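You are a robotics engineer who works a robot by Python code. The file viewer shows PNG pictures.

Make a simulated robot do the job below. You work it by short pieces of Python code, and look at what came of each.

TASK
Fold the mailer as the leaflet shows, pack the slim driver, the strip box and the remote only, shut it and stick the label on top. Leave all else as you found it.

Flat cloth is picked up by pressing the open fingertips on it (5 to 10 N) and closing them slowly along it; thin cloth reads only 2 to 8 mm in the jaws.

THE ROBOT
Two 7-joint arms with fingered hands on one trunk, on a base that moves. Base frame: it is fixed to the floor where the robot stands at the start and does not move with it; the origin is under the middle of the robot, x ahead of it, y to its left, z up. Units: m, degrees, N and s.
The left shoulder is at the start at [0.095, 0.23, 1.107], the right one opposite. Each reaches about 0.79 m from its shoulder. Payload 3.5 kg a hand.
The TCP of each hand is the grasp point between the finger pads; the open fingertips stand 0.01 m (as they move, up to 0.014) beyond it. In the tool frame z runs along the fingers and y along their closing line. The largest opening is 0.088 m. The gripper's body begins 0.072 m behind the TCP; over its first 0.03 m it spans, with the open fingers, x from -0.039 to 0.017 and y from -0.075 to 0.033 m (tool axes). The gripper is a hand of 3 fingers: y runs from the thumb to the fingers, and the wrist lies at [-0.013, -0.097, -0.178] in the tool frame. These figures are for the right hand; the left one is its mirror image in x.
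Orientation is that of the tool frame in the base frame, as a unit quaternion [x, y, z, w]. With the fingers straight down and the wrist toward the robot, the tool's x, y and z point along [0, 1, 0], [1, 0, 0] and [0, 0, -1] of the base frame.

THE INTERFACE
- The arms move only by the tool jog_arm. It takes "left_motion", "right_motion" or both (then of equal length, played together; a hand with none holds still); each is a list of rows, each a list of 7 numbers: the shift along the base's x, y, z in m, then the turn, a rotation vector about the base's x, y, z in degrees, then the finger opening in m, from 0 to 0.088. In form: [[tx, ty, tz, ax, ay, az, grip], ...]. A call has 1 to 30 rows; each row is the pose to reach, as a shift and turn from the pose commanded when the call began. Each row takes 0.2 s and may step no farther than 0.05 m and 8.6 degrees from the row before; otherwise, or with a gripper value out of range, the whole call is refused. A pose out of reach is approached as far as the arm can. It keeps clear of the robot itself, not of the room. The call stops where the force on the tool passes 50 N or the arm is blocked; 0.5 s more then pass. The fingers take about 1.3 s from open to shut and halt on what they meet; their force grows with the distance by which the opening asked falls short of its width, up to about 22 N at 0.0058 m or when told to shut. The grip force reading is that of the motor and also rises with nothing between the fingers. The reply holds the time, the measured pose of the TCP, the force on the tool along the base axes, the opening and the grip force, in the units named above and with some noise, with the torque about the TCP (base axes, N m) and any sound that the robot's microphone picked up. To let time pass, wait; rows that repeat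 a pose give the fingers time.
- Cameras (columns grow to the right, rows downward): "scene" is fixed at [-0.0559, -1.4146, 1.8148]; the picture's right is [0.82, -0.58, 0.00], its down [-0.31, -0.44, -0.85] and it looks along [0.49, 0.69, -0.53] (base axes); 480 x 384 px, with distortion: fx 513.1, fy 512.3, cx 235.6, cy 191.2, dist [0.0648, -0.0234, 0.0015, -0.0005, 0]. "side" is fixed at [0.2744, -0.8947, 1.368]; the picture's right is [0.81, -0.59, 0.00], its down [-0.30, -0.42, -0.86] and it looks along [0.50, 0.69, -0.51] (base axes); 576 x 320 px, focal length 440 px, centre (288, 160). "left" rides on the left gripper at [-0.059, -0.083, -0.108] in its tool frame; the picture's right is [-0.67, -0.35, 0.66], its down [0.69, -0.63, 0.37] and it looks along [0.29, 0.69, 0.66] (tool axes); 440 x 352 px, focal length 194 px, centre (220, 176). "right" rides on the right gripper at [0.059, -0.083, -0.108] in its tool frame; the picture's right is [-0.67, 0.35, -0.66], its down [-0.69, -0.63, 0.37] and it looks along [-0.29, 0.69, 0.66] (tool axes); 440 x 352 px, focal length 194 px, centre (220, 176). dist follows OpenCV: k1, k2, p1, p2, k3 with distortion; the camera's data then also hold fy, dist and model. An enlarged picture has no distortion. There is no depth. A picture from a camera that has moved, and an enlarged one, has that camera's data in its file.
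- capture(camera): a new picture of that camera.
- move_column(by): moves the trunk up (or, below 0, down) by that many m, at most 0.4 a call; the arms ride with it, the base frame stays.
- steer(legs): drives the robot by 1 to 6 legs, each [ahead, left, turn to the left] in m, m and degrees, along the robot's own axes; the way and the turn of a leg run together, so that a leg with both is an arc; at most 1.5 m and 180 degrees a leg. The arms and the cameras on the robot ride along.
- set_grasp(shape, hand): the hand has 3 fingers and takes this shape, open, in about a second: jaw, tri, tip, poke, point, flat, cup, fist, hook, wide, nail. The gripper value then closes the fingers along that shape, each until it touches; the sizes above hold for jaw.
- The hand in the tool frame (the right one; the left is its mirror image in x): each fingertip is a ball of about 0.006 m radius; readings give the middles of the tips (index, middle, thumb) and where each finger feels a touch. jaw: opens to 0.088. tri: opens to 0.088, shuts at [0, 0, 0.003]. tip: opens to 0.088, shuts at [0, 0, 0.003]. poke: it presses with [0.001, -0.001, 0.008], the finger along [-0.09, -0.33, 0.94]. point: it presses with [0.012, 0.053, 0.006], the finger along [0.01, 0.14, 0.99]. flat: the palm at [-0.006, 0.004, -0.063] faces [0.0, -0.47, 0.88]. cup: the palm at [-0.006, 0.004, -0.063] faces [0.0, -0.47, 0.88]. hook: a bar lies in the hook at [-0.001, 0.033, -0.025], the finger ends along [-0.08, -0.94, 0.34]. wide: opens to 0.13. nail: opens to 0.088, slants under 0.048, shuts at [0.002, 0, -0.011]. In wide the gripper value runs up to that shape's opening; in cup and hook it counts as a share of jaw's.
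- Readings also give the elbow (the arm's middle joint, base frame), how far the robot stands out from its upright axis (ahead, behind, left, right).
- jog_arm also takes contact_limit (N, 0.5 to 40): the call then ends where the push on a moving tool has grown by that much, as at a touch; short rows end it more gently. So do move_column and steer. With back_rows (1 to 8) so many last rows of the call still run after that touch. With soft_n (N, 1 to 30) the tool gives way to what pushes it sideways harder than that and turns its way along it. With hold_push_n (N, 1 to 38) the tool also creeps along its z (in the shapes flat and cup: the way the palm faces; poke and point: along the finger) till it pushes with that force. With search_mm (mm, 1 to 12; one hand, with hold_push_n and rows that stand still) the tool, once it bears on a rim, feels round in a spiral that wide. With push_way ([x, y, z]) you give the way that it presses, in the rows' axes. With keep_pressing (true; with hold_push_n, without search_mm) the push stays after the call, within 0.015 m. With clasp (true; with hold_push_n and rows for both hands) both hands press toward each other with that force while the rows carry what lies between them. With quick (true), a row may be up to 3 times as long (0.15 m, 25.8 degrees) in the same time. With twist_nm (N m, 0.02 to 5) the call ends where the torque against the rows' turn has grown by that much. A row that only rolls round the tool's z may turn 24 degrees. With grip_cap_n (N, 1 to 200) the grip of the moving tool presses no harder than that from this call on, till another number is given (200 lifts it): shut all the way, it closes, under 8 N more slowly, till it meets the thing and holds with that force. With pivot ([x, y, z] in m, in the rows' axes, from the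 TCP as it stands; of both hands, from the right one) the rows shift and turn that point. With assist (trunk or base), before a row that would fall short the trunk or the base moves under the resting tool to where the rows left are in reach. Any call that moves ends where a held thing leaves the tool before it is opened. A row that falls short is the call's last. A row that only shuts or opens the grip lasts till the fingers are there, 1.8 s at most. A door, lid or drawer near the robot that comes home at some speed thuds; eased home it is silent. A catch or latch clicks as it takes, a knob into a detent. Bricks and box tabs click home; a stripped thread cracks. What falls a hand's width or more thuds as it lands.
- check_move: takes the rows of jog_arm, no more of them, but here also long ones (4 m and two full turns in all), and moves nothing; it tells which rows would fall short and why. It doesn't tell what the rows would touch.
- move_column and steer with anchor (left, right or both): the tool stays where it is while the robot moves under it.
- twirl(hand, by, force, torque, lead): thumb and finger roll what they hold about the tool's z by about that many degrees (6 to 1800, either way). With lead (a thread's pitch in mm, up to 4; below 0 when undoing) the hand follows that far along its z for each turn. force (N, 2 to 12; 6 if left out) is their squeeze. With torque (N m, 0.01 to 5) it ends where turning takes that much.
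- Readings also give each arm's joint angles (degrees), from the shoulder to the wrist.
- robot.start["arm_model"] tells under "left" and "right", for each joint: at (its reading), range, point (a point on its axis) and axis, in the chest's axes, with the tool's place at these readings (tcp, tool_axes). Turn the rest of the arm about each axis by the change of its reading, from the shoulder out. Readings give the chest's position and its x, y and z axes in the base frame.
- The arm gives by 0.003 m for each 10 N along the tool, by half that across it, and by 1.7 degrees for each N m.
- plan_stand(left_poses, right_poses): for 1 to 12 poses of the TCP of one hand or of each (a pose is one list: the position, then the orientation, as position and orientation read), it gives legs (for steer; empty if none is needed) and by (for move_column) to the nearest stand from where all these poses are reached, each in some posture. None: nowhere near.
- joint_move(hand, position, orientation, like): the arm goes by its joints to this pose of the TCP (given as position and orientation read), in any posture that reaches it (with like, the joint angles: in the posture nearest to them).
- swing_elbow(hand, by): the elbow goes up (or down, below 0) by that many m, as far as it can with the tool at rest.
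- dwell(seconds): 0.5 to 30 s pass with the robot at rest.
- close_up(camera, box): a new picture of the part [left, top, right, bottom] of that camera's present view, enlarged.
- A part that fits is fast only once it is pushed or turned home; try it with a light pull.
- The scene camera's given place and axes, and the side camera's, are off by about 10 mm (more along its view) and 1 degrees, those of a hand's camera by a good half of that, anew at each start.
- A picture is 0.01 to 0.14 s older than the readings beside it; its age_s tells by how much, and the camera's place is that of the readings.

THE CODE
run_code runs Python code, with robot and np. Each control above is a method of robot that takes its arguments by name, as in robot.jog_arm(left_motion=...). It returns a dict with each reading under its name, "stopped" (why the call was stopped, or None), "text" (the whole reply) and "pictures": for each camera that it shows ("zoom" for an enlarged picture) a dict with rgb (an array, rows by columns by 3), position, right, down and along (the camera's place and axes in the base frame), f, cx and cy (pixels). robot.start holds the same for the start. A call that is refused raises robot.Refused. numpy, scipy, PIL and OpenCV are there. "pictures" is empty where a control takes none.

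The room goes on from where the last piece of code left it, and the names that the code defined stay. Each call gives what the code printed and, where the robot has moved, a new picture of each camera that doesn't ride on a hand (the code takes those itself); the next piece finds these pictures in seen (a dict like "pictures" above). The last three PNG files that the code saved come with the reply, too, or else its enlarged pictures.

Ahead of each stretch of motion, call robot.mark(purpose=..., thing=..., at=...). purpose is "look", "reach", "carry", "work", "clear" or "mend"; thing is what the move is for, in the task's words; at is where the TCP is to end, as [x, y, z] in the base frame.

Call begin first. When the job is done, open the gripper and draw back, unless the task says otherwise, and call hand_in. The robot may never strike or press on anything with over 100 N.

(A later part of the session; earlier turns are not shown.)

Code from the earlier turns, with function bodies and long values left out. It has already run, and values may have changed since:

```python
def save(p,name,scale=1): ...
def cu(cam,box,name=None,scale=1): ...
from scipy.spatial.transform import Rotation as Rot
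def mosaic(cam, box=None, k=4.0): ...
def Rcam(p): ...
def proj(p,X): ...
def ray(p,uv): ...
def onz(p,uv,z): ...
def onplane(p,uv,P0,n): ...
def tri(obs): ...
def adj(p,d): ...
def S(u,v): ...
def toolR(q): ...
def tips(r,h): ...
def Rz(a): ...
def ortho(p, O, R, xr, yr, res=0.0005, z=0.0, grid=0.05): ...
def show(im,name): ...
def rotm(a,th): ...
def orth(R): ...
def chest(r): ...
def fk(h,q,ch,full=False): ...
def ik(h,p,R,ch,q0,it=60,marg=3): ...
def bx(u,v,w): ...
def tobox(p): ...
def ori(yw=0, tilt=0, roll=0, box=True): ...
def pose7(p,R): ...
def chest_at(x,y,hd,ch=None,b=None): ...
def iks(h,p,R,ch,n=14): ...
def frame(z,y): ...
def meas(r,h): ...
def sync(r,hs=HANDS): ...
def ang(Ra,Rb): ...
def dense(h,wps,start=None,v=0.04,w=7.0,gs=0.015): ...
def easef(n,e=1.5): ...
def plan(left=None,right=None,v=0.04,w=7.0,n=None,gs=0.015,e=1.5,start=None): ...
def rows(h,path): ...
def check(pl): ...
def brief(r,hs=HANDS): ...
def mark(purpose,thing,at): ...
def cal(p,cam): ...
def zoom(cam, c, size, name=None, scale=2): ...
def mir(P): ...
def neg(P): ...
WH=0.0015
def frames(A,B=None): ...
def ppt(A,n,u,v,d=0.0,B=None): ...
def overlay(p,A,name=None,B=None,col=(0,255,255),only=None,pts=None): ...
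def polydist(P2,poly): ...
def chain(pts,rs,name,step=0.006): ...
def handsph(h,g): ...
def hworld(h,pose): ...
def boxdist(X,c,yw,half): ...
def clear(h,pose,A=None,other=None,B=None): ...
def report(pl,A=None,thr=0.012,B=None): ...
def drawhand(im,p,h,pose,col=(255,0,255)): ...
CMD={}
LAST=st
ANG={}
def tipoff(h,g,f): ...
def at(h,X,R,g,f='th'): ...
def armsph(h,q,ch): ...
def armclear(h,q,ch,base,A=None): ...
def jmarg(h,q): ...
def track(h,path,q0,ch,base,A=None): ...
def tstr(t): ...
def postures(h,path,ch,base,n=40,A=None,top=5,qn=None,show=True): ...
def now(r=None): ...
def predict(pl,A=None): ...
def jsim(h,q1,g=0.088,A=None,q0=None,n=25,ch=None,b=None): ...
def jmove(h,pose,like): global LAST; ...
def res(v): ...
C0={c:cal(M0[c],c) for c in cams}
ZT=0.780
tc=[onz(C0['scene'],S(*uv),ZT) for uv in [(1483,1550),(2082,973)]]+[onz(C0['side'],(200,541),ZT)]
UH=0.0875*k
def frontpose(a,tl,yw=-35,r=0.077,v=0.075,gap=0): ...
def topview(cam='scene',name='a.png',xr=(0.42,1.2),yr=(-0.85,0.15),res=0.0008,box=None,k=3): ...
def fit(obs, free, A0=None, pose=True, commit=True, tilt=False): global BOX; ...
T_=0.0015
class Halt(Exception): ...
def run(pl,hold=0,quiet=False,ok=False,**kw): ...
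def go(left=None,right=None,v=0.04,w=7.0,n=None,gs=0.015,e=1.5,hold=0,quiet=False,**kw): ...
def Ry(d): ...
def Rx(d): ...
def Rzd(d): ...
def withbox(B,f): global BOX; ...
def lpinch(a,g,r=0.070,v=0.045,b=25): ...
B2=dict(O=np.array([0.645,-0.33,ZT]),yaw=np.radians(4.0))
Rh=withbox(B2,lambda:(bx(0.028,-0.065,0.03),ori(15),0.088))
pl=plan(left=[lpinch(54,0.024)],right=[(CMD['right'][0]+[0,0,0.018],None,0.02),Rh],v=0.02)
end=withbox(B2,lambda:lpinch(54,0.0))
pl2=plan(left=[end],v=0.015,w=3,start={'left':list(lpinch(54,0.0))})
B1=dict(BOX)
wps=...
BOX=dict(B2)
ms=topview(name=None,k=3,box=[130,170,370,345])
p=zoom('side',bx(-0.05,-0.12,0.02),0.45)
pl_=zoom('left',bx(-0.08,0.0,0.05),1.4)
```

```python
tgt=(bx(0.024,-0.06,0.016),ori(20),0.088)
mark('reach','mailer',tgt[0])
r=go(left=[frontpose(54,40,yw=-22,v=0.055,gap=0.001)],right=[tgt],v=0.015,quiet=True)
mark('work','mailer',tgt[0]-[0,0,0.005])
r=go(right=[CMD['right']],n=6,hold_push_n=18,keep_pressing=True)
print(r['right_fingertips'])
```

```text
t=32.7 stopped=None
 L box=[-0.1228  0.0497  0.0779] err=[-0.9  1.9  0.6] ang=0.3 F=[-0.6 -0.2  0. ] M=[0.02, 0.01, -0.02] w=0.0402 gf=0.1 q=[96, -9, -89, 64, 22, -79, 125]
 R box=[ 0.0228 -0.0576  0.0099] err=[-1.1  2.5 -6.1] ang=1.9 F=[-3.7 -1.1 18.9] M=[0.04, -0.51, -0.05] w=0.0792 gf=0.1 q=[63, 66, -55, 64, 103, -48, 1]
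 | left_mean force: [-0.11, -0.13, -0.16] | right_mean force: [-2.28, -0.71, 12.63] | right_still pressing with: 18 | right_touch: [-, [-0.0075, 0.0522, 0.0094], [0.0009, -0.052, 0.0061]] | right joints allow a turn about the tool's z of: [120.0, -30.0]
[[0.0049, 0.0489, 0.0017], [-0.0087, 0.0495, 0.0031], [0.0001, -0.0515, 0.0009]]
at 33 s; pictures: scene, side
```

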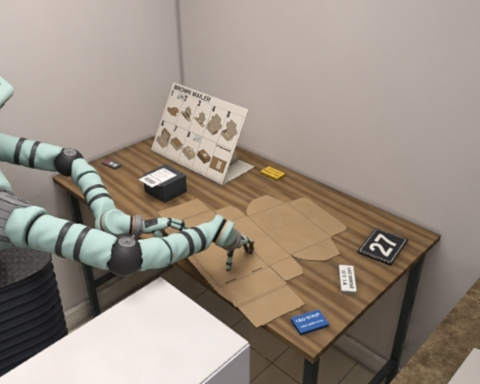

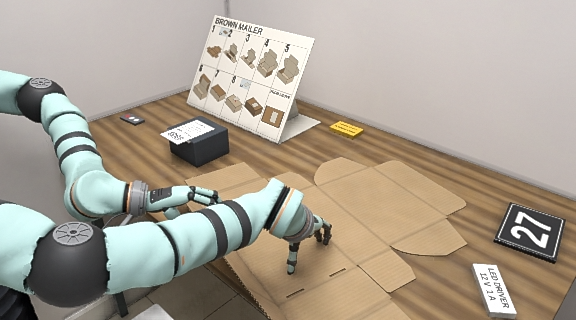

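```python
als=[60,70,80,90,100,110,122]
pl=plan(left=[frontpose(a,40,yw=-24,v=0.06) for a in als],v=0.012)
report(pl,[{'front':a} for a in np.linspace(56,122,len(pl['left']))]); predict(pl); c=check(pl); print(c)
if c.startswith('every'):
    mark('work','mailer front wall',pl['left'][-1][0])
    r=run(pl,hold=3)
    pl_=zoom('left',bx(-0.08,0.0,0.05),1.4); overlay(pl_,{'front':122},'a.png')
    p=zoom('side',bx(-0.02,-0.12,0.02),0.45); overlay(p,{'front':122},'b.png')
```

```text
left 9 rows: front -5mm(th,row7)
left err 0.000 jm 10 jump 5 chest 33 q0 [96, -8, -90, 64, 21, -75, 124] qN [100, -13, -93, 38, 19, -49, 116]
every row is in reach
left fingertips at the last pose, as now bent (base frame): [[0.627, -0.307, 0.884], [0.634, -0.294, 0.883], [0.593, -0.284, 0.85]]
t=37.8 stopped=None
 L box=[-0.0358  0.0526  0.0915] err=[-0.3  0.3  1.9] ang=0.4 F=[-4.3 -0.2 -0.1] M=[0.02, 0.1, 0.05] w=0.0393 gf=0.1 q=[100, -11, -91, 42, 19, -53, 116]
 R box=[ 0.0246 -0.0607  0.0107] err=[ 1.  -3.4  6.5] ang=0.6 F=[ 0.7 -0.8 16.6] M=[-0.01, -0.24, -0.1] w=0.0769 gf=0.1 q=[63, 66, -55, 63, 103, -48, 1]
 | left_mean force: [-3.54, -0.11, 0.41] | left_touch: [-, -, [0.0052, -0.028, 0.0089]] | right_mean force: [0.46, -0.15, 16.65] | right_still pressing with: 18 | right_touch: [-, [-0.0077, 0.0555, 0.0092], [0.0022, -0.0537, 0.0065]] | left joints allow a turn about the tool's z of: [60.0, 0.0]
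at 39 s; pictures: scene, side, a.png, b.png
```

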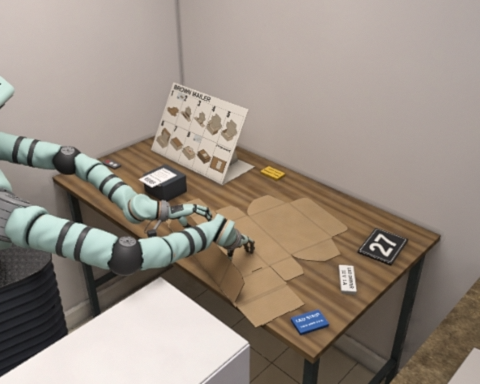

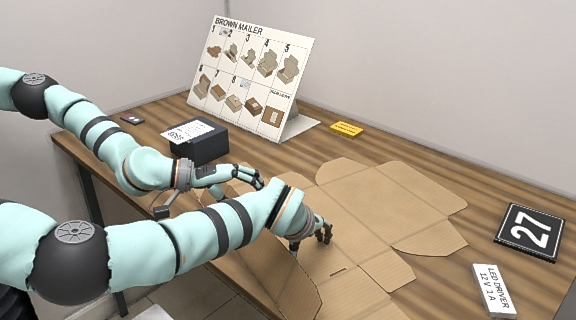

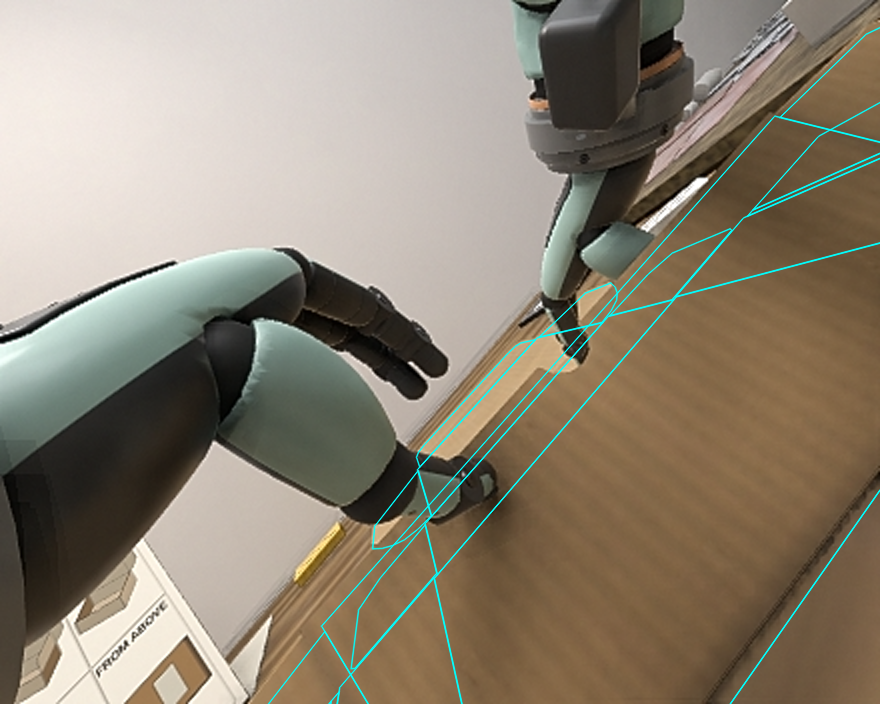

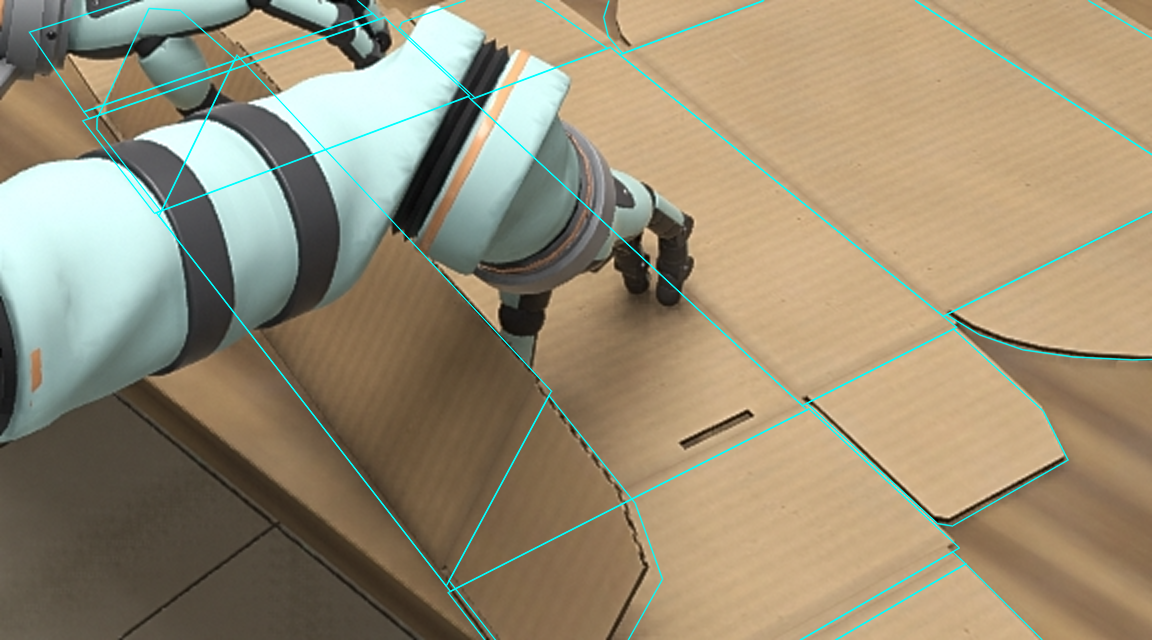

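```python
pb=p
pl=plan(left=[frontpose(a,40,yw=-24,v=0.06,gap=0.002) for a in (105,88,70)],v=0.018)
mark('clear','mailer front wall',pl['left'][-1][0]); r=run(pl)
pl_=zoom('left',bx(-0.08,0.0,0.05),1.4); overlay(pl_,{'front':85},'a.png')
p=zoom('side',bx(-0.02,-0.15,0.02),0.48); overlay(p,{'front':85},'b.png')
```

```text
t=41.2 stopped=None
 L box=[-0.1036  0.0528  0.0882] err=[ 1.6  0.5 -1. ] ang=0.4 F=[0.4 0.  0.5] M=[-0.04, 0.01, 0.01] w=0.0394 gf=0.1 q=[98, -6, -90, 64, 22, -73, 123]
 R box=[ 0.0252 -0.0592  0.0109] err=[ 1.7 -1.9  6.7] ang=0.4 F=[ 2.8  0.7 17.9] M=[0.02, -0.36, -0.09] w=0.0766 gf=0.0 q=[63, 66, -55, 64, 103, -48, 1]
 | right_still pressing with: 18 | right_touch: [-, [-0.008, 0.0492, 0.0084], [0.0015, -0.0535, 0.0058]] | left joints allow a turn about the tool's z of: [70.0, -20.0]
at 42 s; pictures: scene, side, a.png, b.png
```

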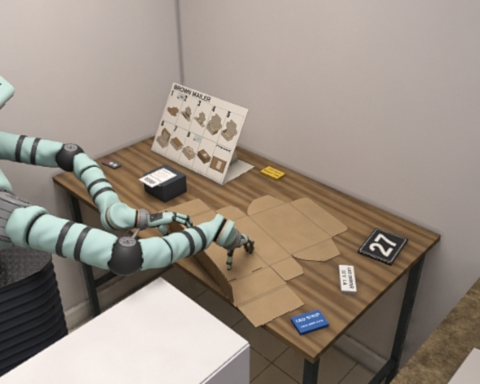

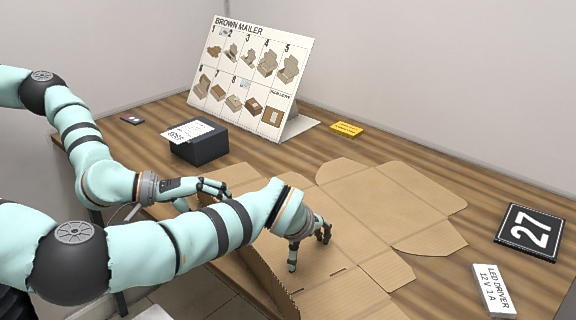

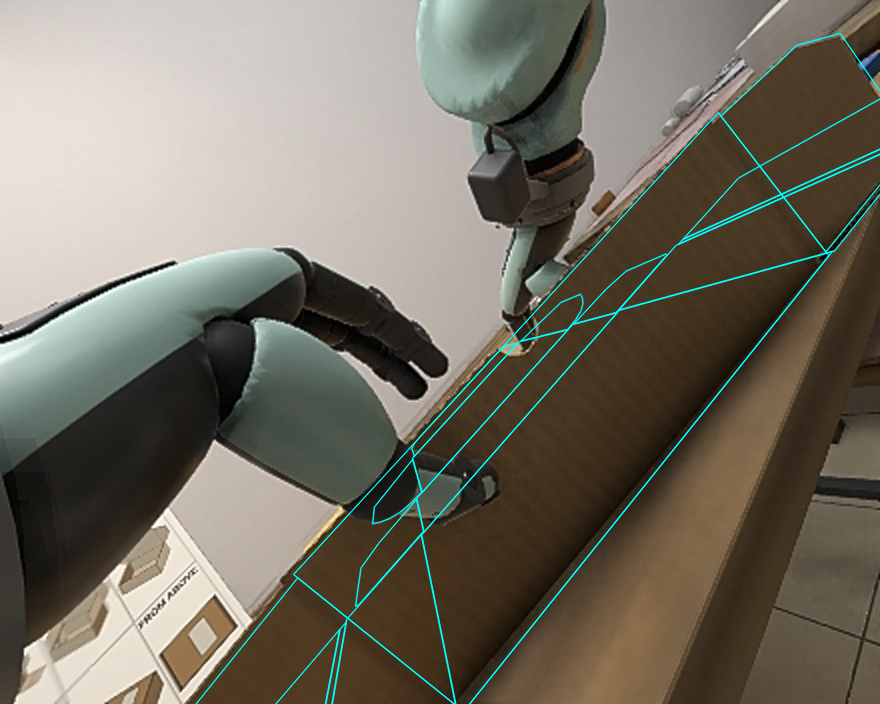

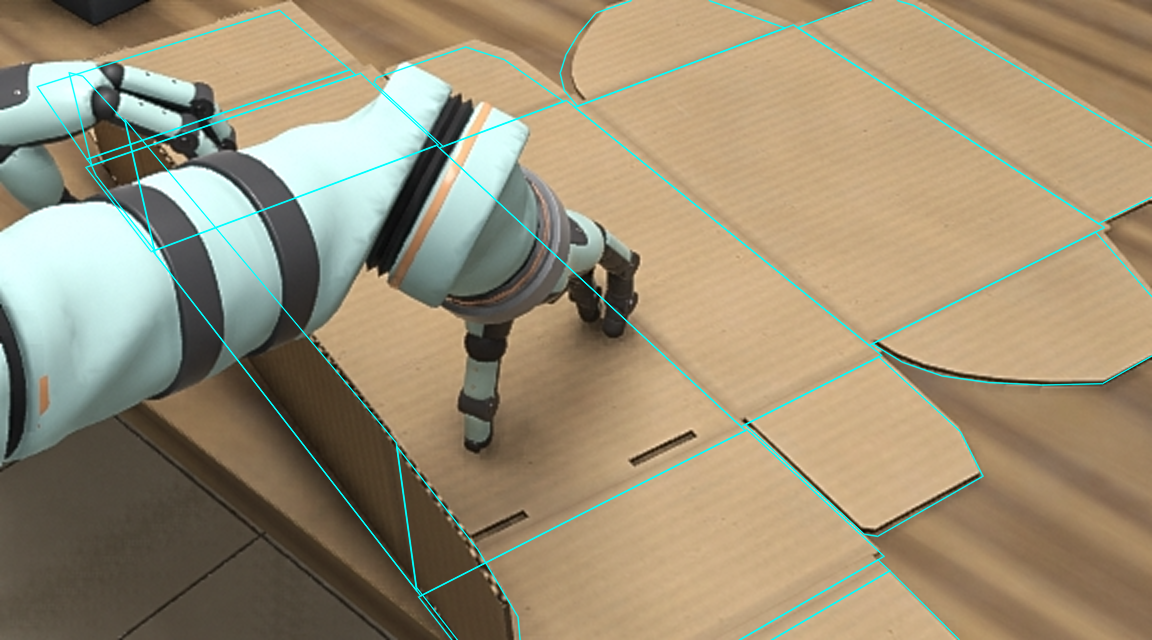

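```python
ANG['front']=82
fit([(p,'base',0.089,-0.132,T_,(745,420)),(p,'base',0.046,-0.127,T_,(663,448)),(p,'lid',0.1777,-0.1245,T_,(875,342)),(p,'lid',0.1777,0.1245,T_,(585,98)),(p,'eBR',0.158,-0.213,T_,(980,473)),(p,'iL',0.081,0.315,T_,(291,2)),(p,'eFR',-0.158,-0.213,0,(506,603)),(pl_,'front',-0.176,0.01,0,(500,350)),(pl_,'front',-0.176,-0.01,0,(533,317))],['front'])
for uv in [(258,1090),(290,1230),(333,1420)]:
    d=ray(C0['scene'],S(*uv)); n=np.array([d[1],-d[0]])/np.hypot(d[0],d[1]); print('bellows tangent',n,n@(C0['scene']['position'][:2]-[0.003,0]))
for uv in [(0,870),(80,1080),(155,1275)]:
    d=ray(C0['side'],uv); n=np.array([d[1],-d[0]])/np.hypot(d[0],d[1]); print('side tangent',n,n@(C0['side']['position'][:2]-[0.003,0]))
def lidA(a,k=1.0):
    return dict(ANG,back=a,lid=9*k,dL=10*k)
def lidpose(a,lag,sw,tl,g=0.045,uc=0.205,vc=0.142,k=1.0,gap=0.0):
    # fingers on the outer face of the left dust flap; lag: roll of the hand against the lid; sw: hand comes from up the lid; tl: from its inner side
    A=lidA(a,k); Rl=frames(A)['lid'][0]
    R=Rl@Rzd(-sw)@Ry(-lag)@Rx(tl)@np.array([[-1,0,0],[0,0,-1],[0,-1,0.]]).T
    return at('left',ppt(A,'dL',uc,vc,-0.0078-gap),R,g,'fi')
for a,lag,sw,tl,uc,vc in [(20,30,-10,10,0.225,0.15),(45,20,0,5,0.22,0.148),(70,5,10,0,0.21,0.145),(95,-10,15,0,0.205,0.142),(120,-25,20,0,0.205,0.142)]:
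    P=lidpose(a,lag,sw,tl,uc=uc,vc=vc); c=clear('left',P,lidA(a))
    print(a,tobox(P[0]),'z',(P[1][:,2]@Rz(BOX['yaw'])).round(2),'wrist',(P[0]+P[1]@[0.013,-0.097,-0.178]).round(3),{k:(round(d*1000),str(n)) for k,(d,n) in c.items() if d<0.02})
```

```text
O [ 0.6453 -0.3422  0.78  ] yaw -4.3 {'front': np.float64(84.5)} tilt  res mm [0.7 0.3 0.6 0.6 0.5 0.6 0.8 0.9 1.7]
bellows tangent [ 0.9824 -0.1866] 0.20767753662760208
bellows tangent [ 0.9827 -0.1853] 0.2059293555161498
bellows tangent [ 0.9831 -0.1833] 0.2030292522483097
side tangent [0.9977 0.0682] 0.20438864473713353
side tangent [0.9974 0.0722] 0.20068952505206436
side tangent [0.9971 0.0762] 0.19700485437314827
20 [0.1921 0.1466 0.0699] z [ 0.3  -0.95 -0.01] wrist [ 0.721 -0.057  0.891] {'eBL': (7, 'palm'), 'dL': (-3, 'ix')}
45 [0.1515 0.1492 0.108 ] z [ 0.08 -1.   -0.02] wrist [ 0.709 -0.028  0.906] {'printer': (19, 'wrist'), 'lid': (20, 'ix'), 'dL': (-2, 'ix')}
70 [0.0996 0.1488 0.1232] z [-0.03 -0.98 -0.17] wrist [ 0.677 -0.016  0.931] {'lid': (16, 'ix'), 'dL': (-1, 'ix')}
95 [0.0478 0.1439 0.1197] z [ 0.06 -0.97 -0.25] wrist [ 0.61  -0.024  0.925] {'back': (20, 'mi'), 'eBL': (19, 'mi'), 'lid': (13, 'ix'), 'dL': (0, 'mi')}
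120 [-0.0005  0.1409  0.0988] z [ 0.22 -0.94 -0.27] wrist [ 0.539 -0.035  0.889] {'eFL': (10, 'flange'), 'eBL': (19, 'mi'), 'lid': (13, 'ix'), 'dL': (-2, 'mi')}
at 42 s; pictures: none, as the robot has not moved
```

```python
LK=[(20,30,-10,10,0.225,0.15),(45,20,0,5,0.22,0.148),(70,5,10,0,0.21,0.145),(95,-10,18,0,0.205,0.142),(120,-25,28,0,0.205,0.142)]
def lidpath(als,k=1.0,gap=0):
    Kk=np.array(LK); return [lidpose(a,*[np.interp(a,Kk[:,0],Kk[:,j]) for j in(1,2,3)],uc=np.interp(a,Kk[:,0],Kk[:,4]),vc=np.interp(a,Kk[:,0],Kk[:,5]),k=k,gap=gap) for a in als]
LPth=lidpath(range(20,121,10)); LP0=(LPth[0][0]+Rz(BOX['yaw'])@[-0.03,0.09,0.02],LPth[0][1],0.045)
lroll=[(bx(0,0.2,0.16),ori(-90,20),0.088),(bx(0,0.11,0.04),ori(-90),0.03)]
Rpin=(ppt(ANG,'front',-UH-0.068,0.03),ori(0,5.5),0.03); Rhold=(bx(-0.015,0.0,0.011),ori(10),0.088)
rpath=[(Rpin[0]+[0,0,0.05],Rpin[1],0.03),Rpin,(Rpin[0]+[0,0,0.11],Rpin[1],0),Rpin,(Rpin[0]+[0.02,0,0.05],Rpin[1],0.03),Rhold]
rroll=[(bx(0,-0.2,0.16),ori(70,20),0.088),(bx(0,-0.11,0.04),ori(70),0.03)]
def densify(h,wps,v=0.04,w=8): return [wps[0]]+plan(**{h:wps[1:]},v=v,w=w,gs=1,start={h:list(wps[0])})[h]
for stand in [(0.15,-0.17,0),(0.18,-0.17,-5)]:
    ch=chest_at(*stand); print(stand)
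    print(' left'); postures('left',densify('left',[LP0]+LPth),ch,stand,n=60,top=5)
    print(' right'); postures('right',densify('right',rpath+rroll),ch,stand,n=40,top=5)
print(clear('right',Rhold,lidA(120)))
```

```text
(0.15, -0.17, 0)
 left
   15 err 0.000 jm 26 jump 30 table 49 printer -4 q0 [91, 50, -103, 80, 107, 18, 97] qN [97, 46, -114, 118, 126, 71, -7] elbow [0.52 0.2  1.07]
   12 err 0.000 jm 27 jump 14 table 9 printer -4 q0 [69, 48, -68, 80, 53, -7, 141] qN [37, 33, -43, 117, 5, -38, 118] elbow [0.49 0.22 0.99]
   12 err 0.000 jm 28 jump 14 table -11 printer -25 chest 79 column 29 q0 [47, 20, -13, 79, 72, -47, 96] qN [24, 12, -25, 116, 31, -43, 72] elbow [0.43 0.13 0.86]
   10 err 0.000 jm 28 jump 26 table -7 printer -13 column 72 q0 [57, 40, -43, 80, 74, -23, 110] qN [30, 23, -34, 116, 18, -39, 94] elbow [0.46 0.2  0.92]
   8 err 0.000 jm 26 jump 28 table 49 printer -4 q0 [79, 50, -85, 80, 127, 7, 71] qN [95, 47, -112, 118, 126, 70, -8] elbow [0.5  0.21 1.03]
 right
(0.18, -0.17, -5)
 left
   12 err 0.000 jm 17 jump 17 table 49 printer -4 q0 [86, 62, -101, 95, -45, -23, -95] qN [91, 53, -112, 127, -13, -79, -151] elbow [0.55 0.22 1.07]
   11 err 0.000 jm 17 jump 22 table 49 printer -4 q0 [87, 61, -102, 95, 123, 24, 74] qN [93, 52, -114, 127, 121, 81, -15] elbow [0.55 0.22 1.08]
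   7 err 0.000 jm 15 jump 16 table 49 printer -4 q0 [79, 62, -91, 95, -38, -18, -109] qN [86, 54, -107, 127, -14, -76, -157] elbow [0.54 0.23 1.05]
   3 err 0.000 jm 7 jump 19 table 49 printer -4 q0 [110, 50, -139, 94, 112, 47, 97] qN [113, 39, -137, 127, 119, 98, -1] elbow [0.58 0.15 1.15]
   -1 err 0.000 jm 13 jump 11 table 32 printer -4 q0 [56, 56, -56, 95, 34, -15, 159] qN [37, 45, -50, 127, -7, -47, 141] elbow [0.5  0.24 0.97]
 right
{'table': (np.float64(0.002000000000000021), np.str_('mi')), 'cabinet': (np.float64(0.16962167517459878), np.str_('wrist')), 'printer': (np.float64(0.3046709923905176), np.str_('cam')), 'leaflet': (np.float64(0.3712025660222307), np.str_('ix')), 'base': (np.float64(-0.0009999999999999926), np.str_('mi')), 'front': (np.float64(0.005837383781479875), np.str_('flange')), 'back': (np.float64(0.009279212250152139), np.str_('mi')), 'eFL': (np.float64(0.07778458028951735), np.str_('cam')), 'eFR': (np.float64(0.07351463817140924), np.str_('flange')), 'eBL': (np.float64(0.11125436804602586), np.str_('ix')), 'eBR': (np.float64(0.09981821076320246), np.str_('palm')), 'lid': (np.float64(-0.01030223399076365), np.str_('wrist')), 'dL': (np.float64(0.09834283621483886), np.str_('cam')), 'dR': (np.float64(0.0461017339418771), np.str_('wrist')), 'tuck': (np.float64(-0.011921316762908777), np.str_('wrist')), 'oL': (np.float64(0.11254055991871491), np.str_('ix')), 'sL': (np.float64(0.20000794258057628), np.str_('cam')), 'iL': (np.float64(0.2056968008213068), np.str_('cam')), 'oR': (np.float64(0.11713707204502766), np.str_('th')), 'sR': (np.float64(0.19113425378334267), np.str_('flange')), 'iR': (np.float64(0.19691405862933606), np.str_('flange'))}
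at 42 s; pictures: none, as the robot has not moved
```

```python
LK=[(20,5,0,8,0.228,0.152),(45,5,14,8,0.22,0.148),(70,0,20,4,0.21,0.145),(95,-10,24,0,0.205,0.142),(120,-25,32,0,0.205,0.142)]
def lk_show():
    for a in range(20,121,20):
        P=lidpath([a])[0]; c=clear('left',P,lidA(a))
        print(a,tobox(P[0]),'z',(P[1][:,2]@Rz(BOX['yaw'])).round(2),'y',(P[1][:,1]@Rz(BOX['yaw'])).round(2),'wrist',(P[0]+P[1]@[0.013,-0.097,-0.178]).round(3),{k:(round(d*1000),str(n)) for k,(d,n) in c.items() if d<0.03})
lk_show()
LPth=lidpath(range(20,121,10)); LP0=(LPth[0][0]+Rz(BOX['yaw'])@[-0.02,0.075,0.01],LPth[0][1],0.045)
for stand in [(0.10,-0.17,-15),(0.13,-0.17,-15),(0.13,-0.14,-10)]:
    ch=chest_at(*stand); print(stand)
    print(' left'); postures('left',densify('left',[LP0]+LPth),ch,stand,n=60,top=4)
    print(' right'); postures('right',densify('right',rpath+rroll),ch,stand,n=40,top=4)
```

```text
20 [0.2031 0.1517 0.0797] z [ 0.08 -0.99 -0.12] y [ 0.55  0.14 -0.82] wrist [ 0.793 -0.038  0.953] {'lid': (23, 'mi'), 'dL': (-1, 'ix')}
40 [0.1654 0.1486 0.1093] z [-0.01 -0.97 -0.23] y [ 0.82  0.12 -0.56] wrist [ 0.749 -0.036  0.974] {'lid': (19, 'ix'), 'dL': (-1, 'ix')}
60 [0.1221 0.1469 0.1239] z [-0.02 -0.95 -0.31] y [ 0.95  0.08 -0.3 ] wrist [ 0.697 -0.033  0.977] {'back': (30, 'mi'), 'eBL': (28, 'mi'), 'lid': (16, 'ix'), 'dL': (-1, 'ix')}
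80 [0.0788 0.1448 0.1258] z [ 0.04 -0.93 -0.37] y [ 1.    0.06 -0.07] wrist [ 0.643 -0.033  0.966] {'back': (24, 'mi'), 'eBL': (22, 'mi'), 'lid': (13, 'ix'), 'dL': (0, 'ix')}
100 [0.0376 0.1419 0.1172] z [ 0.14 -0.9  -0.41] y [0.99 0.1  0.13] wrist [ 0.585 -0.038  0.946] {'back': (21, 'mi'), 'eBL': (19, 'mi'), 'lid': (12, 'ix'), 'dL': (-3, 'palm')}
120 [-0.      0.1381  0.0982] z [ 0.33 -0.85 -0.41] y [0.93 0.22 0.29] wrist [ 0.518 -0.058  0.912] {'back': (22, 'mi'), 'eFL': (8, 'flange'), 'eBL': (20, 'mi'), 'lid': (12, 'ix'), 'dL': (-10, 'palm')}
(0.1, -0.17, -15)
 left
   32 err 0.000 jm 21 jump 18 table 74 printer 57 q0 [82, 60, -86, 59, -35, 40, -127] qN [94, 64, -116, 123, -12, -75, -148] elbow [0.53 0.15 1.06]
   28 err 0.000 jm 22 jump 18 table 13 printer 55 q0 [64, 53, -44, 58, 126, -55, 96] qN [24, 39, -26, 122, 8, -43, 115] elbow [0.52 0.15 0.99]
   24 err 0.000 jm 22 jump 32 table 26 printer 56 q0 [71, 58, -62, 59, 141, -47, 88] qN [28, 45, -31, 122, 3, -44, 126] elbow [0.52 0.15 1.02]
   20 err 0.000 jm 8 jump 19 table 74 printer 56 q0 [78, 60, -77, 59, 156, -42, 79] qN [102, 61, -126, 123, 125, 80, -5] elbow [0.53 0.15 1.05]
 right
   16 err 0.000 jm 3 jump 13 chest 67 q0 [142, 33, -127, 123, -142, 54, -66] qN [116, 44, -136, 74, -161, -44, -83] elbow [ 0.36 -0.47  1.29]
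   16 err 0.000 jm 3 jump 13 chest 40 q0 [152, 24, -138, 122, -143, 41, -48] qN [116, 44, -136, 74, -161, -44, -83] elbow [ 0.34 -0.41  1.32]
   13 err 0.000 jm 4 jump 14 chest 34 q0 [153, 23, -139, 122, 57, -40, 154] qN [108, 49, -120, 74, -28, 44, 89] elbow [ 0.34 -0.4   1.32]
   -15 err 0.000 jm 15 jump 18 cabinet -47 q0 [81, 39, -62, 123, 78, -117, 120] qN [73, 48, -54, 74, 122, -76, -28] elbow [ 0.37 -0.59  1.02]
(0.13, -0.17, -15)
 left
   20 err 0.000 jm 9 jump 24 table 74 printer 56 q0 [72, 64, -69, 71, 142, -37, 89] qN [108, 55, -136, 128, 121, 92, -5] elbow [0.54 0.18 1.04]
   18 err 0.000 jm 8 jump 19 table 74 printer 56 q0 [79, 66, -83, 71, 156, -33, 78] qN [103, 59, -128, 128, 122, 88, -9] elbow [0.55 0.18 1.06]
   14 err 0.000 jm 3 jump 18 table 74 printer 56 q0 [105, 60, -131, 71, 27, 34, -164] qN [70, 68, -89, 129, -13, -70, -169] elbow [0.57 0.12 1.14]
   13 err 0.000 jm 17 jump 15 table -5 printer 26 q0 [53, 50, -25, 70, 109, -62, 108] qN [17, 30, -20, 127, 13, -45, 101] elbow [0.52 0.16 0.95]
 right
   16 err 0.000 jm 3 jump 18  q0 [119, 45, -102, 130, -155, 85, -92] qN [121, 45, -142, 83, -153, -38, -93] elbow [ 0.41 -0.56  1.2 ]
   16 err 0.000 jm 3 jump 20  q0 [122, 45, -105, 130, 74, -82, 138] qN [121, 45, -143, 83, 9, 39, 66] elbow [ 0.41 -0.55  1.22]
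   -17 err 0.000 jm 12 jump 20 cabinet -46 q0 [83, 41, -65, 130, 81, -120, 128] qN [71, 54, -57, 84, 122, -71, -26] elbow [ 0.4  -0.59  1.03]
   -48 err 0.000 jm 15 jump 16 cabinet -103 q0 [68, 31, -50, 129, 81, -138, 123] qN [61, 45, -37, 83, 113, -87, -19] elbow [ 0.39 -0.57  0.95]
(0.13, -0.14, -10)
 left
   29 err 0.000 jm 19 jump 18 table 74 printer 57 q0 [93, 53, -103, 63, -17, 30, -130] qN [93, 53, -111, 122, -5, -79, -153] elbow [0.55 0.17 1.09]
   26 err 0.000 jm 23 jump 18 table 8 printer 47 q0 [70, 48, -53, 63, 122, -48, 101] qN [34, 37, -40, 121, 1, -50, 127] elbow [0.53 0.18 1.  ]
   22 err 0.000 jm 11 jump 19 table 74 printer 56 q0 [80, 53, -77, 63, -55, 37, -110] qN [110, 44, -131, 121, 1, -89, -132] elbow [0.54 0.18 1.04]
   18 err 0.000 jm 8 jump 19 table 74 printer 56 q0 [86, 54, -87, 64, 156, -33, 80] qN [111, 43, -132, 121, 129, 90, -3] elbow [0.55 0.18 1.06]
 right
   20 err 0.000 jm 6 jump 15 chest 76 q0 [149, 39, -139, 136, 56, -55, 155] qN [108, 65, -121, 87, -31, 40, 90] elbow [ 0.39 -0.44  1.32]
   8 err 0.003 jm 3 jump 15  q0 [141, 47, -130, 136, -152, 64, -67] qN [120, 57, -143, 87, -160, -39, -92] elbow [ 0.4  -0.49  1.29]
   -73 err 0.000 jm 3 jump 26 cabinet -120 q0 [50, 27, -31, 135, 85, -156, 118] qN [51, 47, -21, 86, 113, -97, -18] elbow [ 0.36 -0.51  0.87]
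   -131 err 0.019 jm 3 jump 15 cabinet -127 chest 9 column -64 q0 [35, -15, -12, 134, 40, -151, 62] qN [48, 34, -5, 86, 108, -117, -12] elbow [ 0.3  -0.31  0.82]
at 42 s; pictures: none, as the robot has not moved
```

```python
LK=[(20,5,0,8,0.228,0.152),(45,5,14,8,0.22,0.149),(70,0,20,4,0.212,0.147),(95,-10,22,0,0.208,0.148),(120,-20,26,0,0.208,0.15)]
LPth=lidpath(range(20,121,10)); LP0=(LPth[0][0]+Rz(BOX['yaw'])@[-0.02,0.075,0.01],LPth[0][1],0.045)
chn,bn=now(); qRn=np.array(LAST['right_joint angles'])
def ride(h,stand):
    ch=chest_at(*stand); p,R=fk(h,LAST[h+'_joint angles'],ch); return (p,R,0.03)
lp=densify('left',[LP0]+LPth,0.05,10)
for x in (0.04,0.09,0.14):
  for y in (0.0,-0.06,-0.11):
    for hd in (-12,-24):
        stand=(x,y,hd); ch=chest_at(*stand)
        s0=ride('right',stand); t=track('right',densify('right',[s0]+rpath+rroll,0.05,10),qRn,ch,stand)
        o=postures('left',lp,ch,stand,n=14,show=False)
        print(stand,'R',tstr(t).split(' q0')[0],'| L',('%.0f '%o[0]['score']+tstr(o[0])) if o else None)
```

```text
(0.04, 0.0, -12) R err 0.073 jm 3 jump 30 cabinet -7 | L None
(0.04, 0.0, -24) R err 0.112 jm 3 jump 17 cabinet -37 | L -86 err 0.034 jm 3 jump 20 table 55 printer 44 q0 [88, 39, -95, 25, -26, 45, -128] qN [108, 42, -132, 100, -2, -80, -126]
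(0.04, -0.06, -12) R err 0.035 jm 3 jump 16 cabinet -7 | L None
(0.04, -0.06, -24) R err 0.079 jm 3 jump 16 cabinet -37 | L -33 err 0.016 jm 3 jump 18 table 55 printer 44 q0 [82, 50, -80, 37, -41, 45, -125] qN [101, 56, -126, 107, -13, -77, -132]
(0.04, -0.11, -12) R err 0.003 jm 5 jump 16 cabinet -7 | L None
(0.04, -0.11, -24) R err 0.048 jm 3 jump 16 cabinet -44 | L 8 err 0.004 jm 9 jump 25 table 55 printer 44 q0 [78, 57, -77, 41, -41, 48, -129] qN [89, 69, -113, 112, -25, -68, -141]
(0.09, 0.0, -12) R err 0.038 jm 3 jump 19 cabinet 2 | L -134 err 0.049 jm 3 jump 35 table 55 printer 42 chest 67 q0 [90, 25, -83, 25, 156, -44, 84] qN [121, 14, -144, 96, 142, 86, 22]
(0.09, 0.0, -24) R err 0.082 jm 3 jump 19 cabinet -17 | L 31 err 0.000 jm 34 jump 15 table 2 printer 25 q0 [66, 46, -42, 59, 104, -47, 114] qN [36, 32, -37, 109, -13, -45, 134]
(0.09, -0.06, -12) R err 0.000 jm 3 jump 18 cabinet 2 | L -39 err 0.020 jm 6 jump 17 table 55 printer 44 q0 [87, 37, -84, 40, 156, -41, 83] qN [114, 31, -138, 105, 129, 87, 11]
(0.09, -0.06, -24) R err 0.039 jm 3 jump 15 cabinet -24 | L 36 err 0.000 jm 28 jump 18 table 17 printer 35 q0 [65, 57, -51, 64, 119, -42, 106] qN [30, 42, -34, 116, -12, -41, 137]
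(0.09, -0.11, -12) R err 0.000 jm 3 jump 19 cabinet 2 | L -4 err 0.001 jm 9 jump 24 table -11 printer 35 q0 [69, 32, -24, 45, 104, -65, 100] qN [29, 25, -25, 110, 15, -31, 91]
(0.09, -0.11, -24) R err 0.003 jm 7 jump 15 cabinet -31 | L 23 err 0.000 jm 10 jump 14 table 55 printer 44 q0 [93, 67, -111, 67, 1, 29, -142] qN [65, 72, -85, 122, -25, -65, -162]
(0.14, 0.0, -12) R err 0.000 jm 3 jump 21 cabinet -15 | L 24 err 0.000 jm 18 jump 26 table 39 printer 24 q0 [82, 38, -70, 59, 115, -34, 113] qN [54, 29, -61, 106, -16, -55, 154]
(0.14, 0.0, -24) R err 0.034 jm 3 jump 16 cabinet -7 | L 33 err 0.000 jm 21 jump 16 table 55 printer 44 q0 [97, 60, -110, 78, -9, 9, -117] qN [101, 44, -121, 117, 7, -99, -135]
(0.14, -0.06, -12) R err 0.000 jm 3 jump 21 cabinet -8 | L 14 err 0.000 jm 3 jump 13 table 55 printer 44 q0 [108, 42, -130, 66, 37, 25, -159] qN [76, 47, -91, 115, -14, -70, -169]
(0.14, -0.06, -24) R err 0.000 jm 3 jump 17 cabinet -13 | L 28 err 0.000 jm 20 jump 15 table 15 printer 19 q0 [58, 63, -48, 82, 105, -37, 121] qN [28, 43, -39, 124, -16, -51, 143]
(0.14, -0.11, -12) R err 0.000 jm 3 jump 21 cabinet 0 | L 19 err 0.000 jm 8 jump 17 table 55 printer 44 q0 [88, 55, -92, 70, 156, -26, 81] qN [108, 43, -133, 120, 118, 94, -3]
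(0.14, -0.11, -24) R err 0.000 jm 5 jump 17 cabinet -16 | L 18 err 0.000 jm 8 jump 18 table 55 printer 44 q0 [81, 76, -90, 85, 156, -19, 78] qN [100, 61, -132, 129, 110, 100, -13]
at 42 s; pictures: none, as the robot has not moved
```

```python
def lidpose(a,z,roll,g=0.045,uc=0.205,vc=0.142,k=1.0,gap=0.0):
    A=lidA(a,k); R=frame(z,[np.cos(np.radians(roll)),0,np.sin(np.radians(roll))])
    P=list(at('left',ppt(A,'dL',uc,vc,-0.0078),R,g,'fi'))
    # put the nearest fingertip just on the outer face
    Rd,td=frames(A)['dL']; d=max(((P[0]+R@tipoff('left',g,f)-td)@Rd)[2]-WH for f in('ix','mi'))
    P[0]=P[0]-Rd[:,2]*(d+0.0076+gap); return tuple(P)
LK=[(20,0.08,-0.14,-55,0.228,0.152),(45,0.0,-0.25,-33,0.22,0.149),(70,0.0,-0.33,-14,0.212,0.147),(95,0.08,-0.36,-3,0.208,0.148),(120,0.2,-0.36,0,0.208,0.15)]
def lidpath(als,k=1.0,gap=0):
    Kk=np.array(LK); out=[]
    for a in als:
        zu,zw,ro,uc,vc=[np.interp(a,Kk[:,0],Kk[:,j]) for j in range(1,6)]
        out.append(lidpose(a,[zu,-np.sqrt(1-zu*zu-zw*zw),zw],ro,uc=uc,vc=vc,k=k,gap=gap))
    return out
lk_show()
LPth=lidpath(range(20,121,10)); LP0=(LPth[0][0]+Rz(BOX['yaw'])@[-0.02,0.075,0.01],LPth[0][1],0.045); LP00=(LP0[0]+[-0.02,0,0.09],LP0[1],0.045)
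lp=densify('left',[LP00,LP0]+LPth,0.04,8)
ST2=(0.13,-0.03,-20); ch2=chest_at(*ST2)
o=postures('left',lp,ch2,ST2,n=80,top=8)
up=plan(left=[(CMD['left'][0]+[-0.04,0.03,0.03],),(CMD['left'][0]+[-0.05,0.10,0.09],)],right=[(CMD['right'][0]+[0,0,0.04],None,0.07),(bx(-0.02,-0.03,0.12),ori(10,3),0.045),(Rpin[0]+[0,0,0.05],Rpin[1],0.03)])
report(up,ANG); predict(up)
tl=track('left',up['left'],LAST['left_joint angles'],chn,bn); tr=track('right',up['right'],qRn,chn,bn)
for t in o[:8]: print(np.round(t['Q'][0]),jsim('left',t['Q'][0],g=0.04,A=ANG,q0=tl['Q'][-1]))
q=tr['Q'][-1]
for s in np.linspace(0,1,6)[1:]:
    stand=bn+(np.array(ST2)-bn)*s; ch=chest_at(*stand); q,ep,er=ik('right',up['right'][-1][0],up['right'][-1][1],ch,q); print(q.round(),fk('right',q,ch,True)[2][3],round(armclear('right',q,ch,stand)['cabinet'],3))
print(tstr(track('right',densify('right',rpath),q,ch2,ST2)))
```

```text
20 [0.203  0.1512 0.0788] z [ 0.08 -0.99 -0.14] y [ 0.57  0.16 -0.81] wrist [ 0.791 -0.041  0.955] {'lid': (24, 'mi'), 'dL': (0, 'ix')}
40 [0.1662 0.1488 0.1094] z [ 0.02 -0.97 -0.23] y [ 0.8   0.15 -0.58] wrist [ 0.746 -0.039  0.976] {'lid': (20, 'ix'), 'dL': (-1, 'ix')}
60 [0.123  0.1479 0.1261] z [-0.   -0.95 -0.3 ] y [ 0.94  0.11 -0.34] wrist [ 0.696 -0.034  0.98 ] {'eBL': (29, 'mi'), 'lid': (18, 'ix'), 'dL': (0, 'ix')}
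80 [0.0787 0.1479 0.1301] z [ 0.03 -0.94 -0.34] y [ 0.99  0.08 -0.14] wrist [ 0.644 -0.03   0.972] {'back': (28, 'mi'), 'eBL': (25, 'mi'), 'lid': (17, 'ix'), 'dL': (0, 'mi')}
100 [0.0371 0.1483 0.1236] z [ 0.1  -0.93 -0.36] y [0.99 0.11 0.  ] wrist [ 0.59  -0.03   0.955] {'back': (27, 'mi'), 'eBL': (23, 'mi'), 'lid': (19, 'ix'), 'dL': (0, 'mi')}
120 [-0.0012  0.148   0.1079] z [ 0.2  -0.91 -0.36] y [0.98 0.19 0.07] wrist [ 0.536 -0.036  0.933] {'back': (29, 'mi'), 'eBL': (24, 'mi'), 'lid': (21, 'ix'), 'dL': (0, 'th')}
   31 err 0.000 jm 21 jump 18 printer 57 q0 [115, 62, -121, 84, -13, 13, -108] qN [109, 46, -124, 120, 8, -81, -129] elbow [0.58 0.22 1.19]
   30 err 0.000 jm 16 jump 13 table 57 printer 24 q0 [77, 62, -59, 84, 103, -43, 136] qN [48, 43, -51, 120, 7, -63, 156] elbow [0.58 0.26 1.06]
   22 err 0.000 jm 25 jump 13 table -3 printer 9 q0 [63, 50, -31, 84, 93, -64, 140] qN [36, 31, -36, 119, 11, -60, 133] elbow [0.57 0.24 0.98]
   20 err 0.000 jm 9 jump 18 printer 57 q0 [122, 58, -133, 84, 25, 15, -141] qN [83, 54, -93, 120, 5, -73, -159] elbow [0.58 0.2  1.21]
   15 err 0.000 jm 4 jump 18 printer 57 q0 [112, 63, -115, 84, 156, -15, 94] qN [123, 33, -142, 119, 143, 87, 24] elbow [0.58 0.23 1.18]
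   15 err 0.000 jm 4 jump 17 printer 57 q0 [109, 64, -111, 85, -42, 16, -85] qN [120, 36, -138, 119, 12, -86, -111] elbow [0.58 0.24 1.17]
   14 err 0.000 jm 3 jump 17 printer 57 q0 [125, 55, -139, 84, 40, 17, -154] qN [79, 54, -88, 120, 5, -72, -164] elbow [0.58 0.19 1.22]
   13 err 0.000 jm 3 jump 25 printer 57 q0 [99, 66, -94, 85, -69, 23, -70] qN [121, 36, -139, 119, 13, -86, -110] elbow [0.59 0.25 1.13]
left 7 rows: other 24mm(ix,row6)
right 7 rows: base 9mm(th,row0), other 24mm(cam,row6)
left err 0.000 jm 18 jump 9 chest 53 q0 [98, -5, -89, 68, 23, -77, 123] qN [97, 15, -79, 105, 35, -98, 122]
right err 0.000 jm 26 jump 18 cabinet 16 q0 [64, 67, -55, 64, 103, -48, 2] qN [71, 86, -61, 118, 71, -70, 86]
[ 115.   62. -121.   84.  -13.   13. -108.] len 0.44 dev 0.08 zmin 0.942 dq 230 
[ 77.  62. -59.  84. 103. -43. 136.] len 0.42 dev 0.07 zmin 0.892 dq 68 printer 21@0.62 eFL 52@0.33
[ 63.  50. -31.  84.  93. -64. 140.] len 0.41 dev 0.05 zmin 0.924 dq 58 printer 48@0.67
[ 122.   58. -133.   84.   25.   15. -141.] len 0.44 dev 0.08 zmin 0.904 dq 263 printer 23@0.67 eFL 37@0.25
[ 112.   63. -115.   84.  156.  -15.   94.] len 0.50 dev 0.14 zmin 0.826 dq 121 table 27@0.46 printer 3@0.75 front 57@0.12 eFL 25@0.21 iL 45@0.50
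[ 109.   64. -111.   85.  -42.   16.  -85.] len 0.44 dev 0.09 zmin 0.959 dq 208 
[ 125.   55. -139.   84.   40.   17. -154.] len 0.45 dev 0.09 zmin 0.883 dq 276 printer 3@0.67 front 53@0.17 eFL 21@0.25
[ 99.  66. -94.  85. -69.  23. -70.] len 0.46 dev 0.11 zmin 0.959 dq 192 
[ 73.  82. -61. 121.  71. -75.  89.] [ 0.2435 -0.5169  1.0978] 0.089
[ 75.  77. -62. 123.  71. -79.  92.] [ 0.2536 -0.527   1.0895] 0.081
[ 77.  72. -63. 125.  71. -82.  94.] [ 0.2633 -0.5356  1.0823] 0.074
[ 79.  68. -64. 127.  72. -85.  96.] [ 0.2726 -0.5429  1.0762] 0.068
[ 80.  64. -65. 129.  72. -88.  98.] [ 0.2814 -0.5491  1.071 ] 0.062
err 0.000 jm 15 jump 10 cabinet 3 q0 [80, 64, -65, 129, 72, -88, 98] qN [72, 53, -67, 100, 67, -63, 61]
at 42 s; pictures: none, as the robot has not moved
```

```python
ST2=(0.13,0.0,-20); ch2=chest_at(*ST2)
def presteer(P,stand,b):
    R=Rzd(b[2]-stand[2]); return (R@(P[0]-[stand[0],stand[1],0])+[b[0],b[1],0],R@P[1],P[2])
def leg(stand,b):
    # one arc leg that ends at the stand
    d=Rzd(-b[2])@np.array([stand[0]-b[0],stand[1]-b[1],0]); th=np.radians(stand[2]-b[2])
    if abs(th)<1e-6: return [float(d[0]),float(d[1]),0.0]
    V=np.array([[np.sin(th),-(1-np.cos(th))],[1-np.cos(th),np.sin(th)]])/th; v=np.linalg.solve(V,d[:2]); return [float(v[0]),float(v[1]),float(np.degrees(th))]
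Lpre=presteer(LP00,ST2,bn); print(Lpre[0],leg(ST2,bn))
up=plan(left=[(CMD['left'][0]+[-0.04,0.04,0.03],),(CMD['left'][0]+[-0.03,0.15,0.085],Rot.from_matrix(CMD['left'][1]).as_matrix()),Lpre],right=[(CMD['right'][0]+[0,0,0.04],None,0.07),(bx(-0.02,-0.03,0.12),ori(10,3),0.045),(Rpin[0]+[0,0,0.045],Rpin[1],0.03)],w=7.5)
report(up,ANG); predict(up); print(check(up))
tl=track('left',up['left'],LAST['left_joint angles'],chn,bn)
print(tstr(track('left',lp,tl['Q'][-1],ch2,ST2)))
```

```text
[0.6998 0.1189 0.9588] [0.1255866792477957, 0.021805468132729794, -20.3]
left 23 rows: 
right 23 rows: table 0mm(th,row0), base -3mm(th,row0), front 11mm(cam,row0), back 11mm(mi,row0)
left err 0.000 jm 20 jump 13 chest 56 q0 [97, -3, -88, 72, 23, -79, 123] qN [76, 55, -53, 81, 97, -48, 140]
right err 0.000 jm 26 jump 5 cabinet 9 q0 [63, 66, -55, 63, 103, -47, 0] qN [69, 86, -60, 118, 71, -70, 86]
every row is in reach
left fingertips at the last pose, as now bent (base frame): [[0.719, 0.125, 0.94], [0.709, 0.121, 0.932], [0.689, 0.108, 0.98]]
right fingertips at the last pose, as now bent (base frame): [[0.604, -0.306, 0.892], [0.603, -0.32, 0.89], [0.507, -0.304, 0.886]]
err 0.000 jm 18 jump 12 table 45 printer 19 q0 [76, 55, -53, 81, 97, -48, 141] qN [49, 37, -51, 115, 7, -64, 154]
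at 44 s; pictures: scene, side
```

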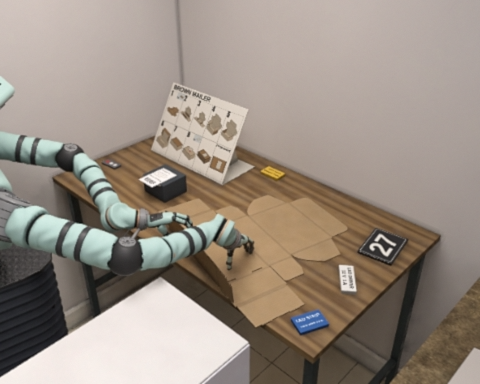

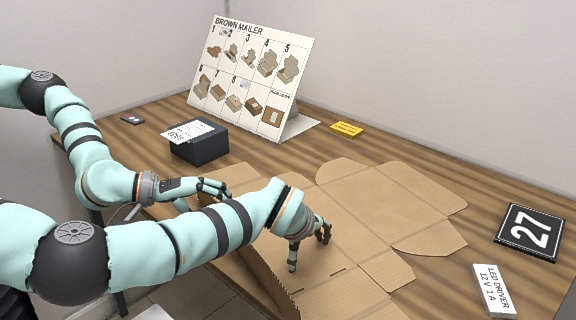

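```python
mark('reach','mailer back wall',LP00[0])
r=run(up); sync(r); print(r['right_elbow'],r['left_elbow'])
def steer(legs,**kw):
    global LAST
    r=robot.steer(legs=legs,**kw); LAST=r; print(brief(r)); sync(r); print('  base',r['robot x, y, heading'],'elbows',r['left_elbow'],r['right_elbow'],'chest',r['chest position'],'out',r['stands out'])
    if r['stopped']: raise Halt(r['stopped'])
    return r
if r['right_elbow'][2]>1.06:
    r=steer([leg(ST2,np.array(r['robot x, y, heading']))],anchor='right')
```

```text
t=47.7 stopped=stopped in row 14 (left hand): the arm was blocked (forearm on something outside); the commanded pose is now the measured one
 L box=[-0.1131  0.3393  0.1755] err=[-142.1 -114.3   -3.3] ang=77.4 F=[ 0.2 -0.5 -0.1] M=[-0.02, -0.02, 0.0] w=0.0409 gf=0.1 q=[79, 52, -63, 122, 45, -77, 142]
 R box=[-0.0112 -0.0396  0.1102] err=[ 77.  -75.5  -4. ] ang=12.5 F=[ 0.4 -0.3 -0.5] M=[0.0, -0.04, -0.03] w=0.0421 gf=2.9 q=[70, 80, -57, 87, 94, -57, 37]
 | left joints allow a turn about the tool's z of: [340.0, -30.0] | right joints allow a turn about the tool's z of: [110.0, -80.0] | the left forearm leant on something, up to 23 N | stops so far: 1 | stopped in row 14 (left hand): the arm was blocked (forearm on something outside); the commanded pose is now the measured one
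Traceback (most recent call last):
  File "code42", line 3, in <module>
    r=run(up); sync(r); print(r['right_elbow'],r['left_elbow'])
  File "code27", line 11, in run
    if r['stopped'] and not (ok or ('contact_limit' in kw and 'changed by as much' in r['stopped'])): raise Halt(r['stopped'])
                                                                                                      ^^^^^^^^^^^^^^^^^^^^^^^^
Halt: stopped in row 14 (left hand): the arm was blocked (forearm on something outside); the commanded pose is now the measured one
at 48 s; pictures: scene, side
```

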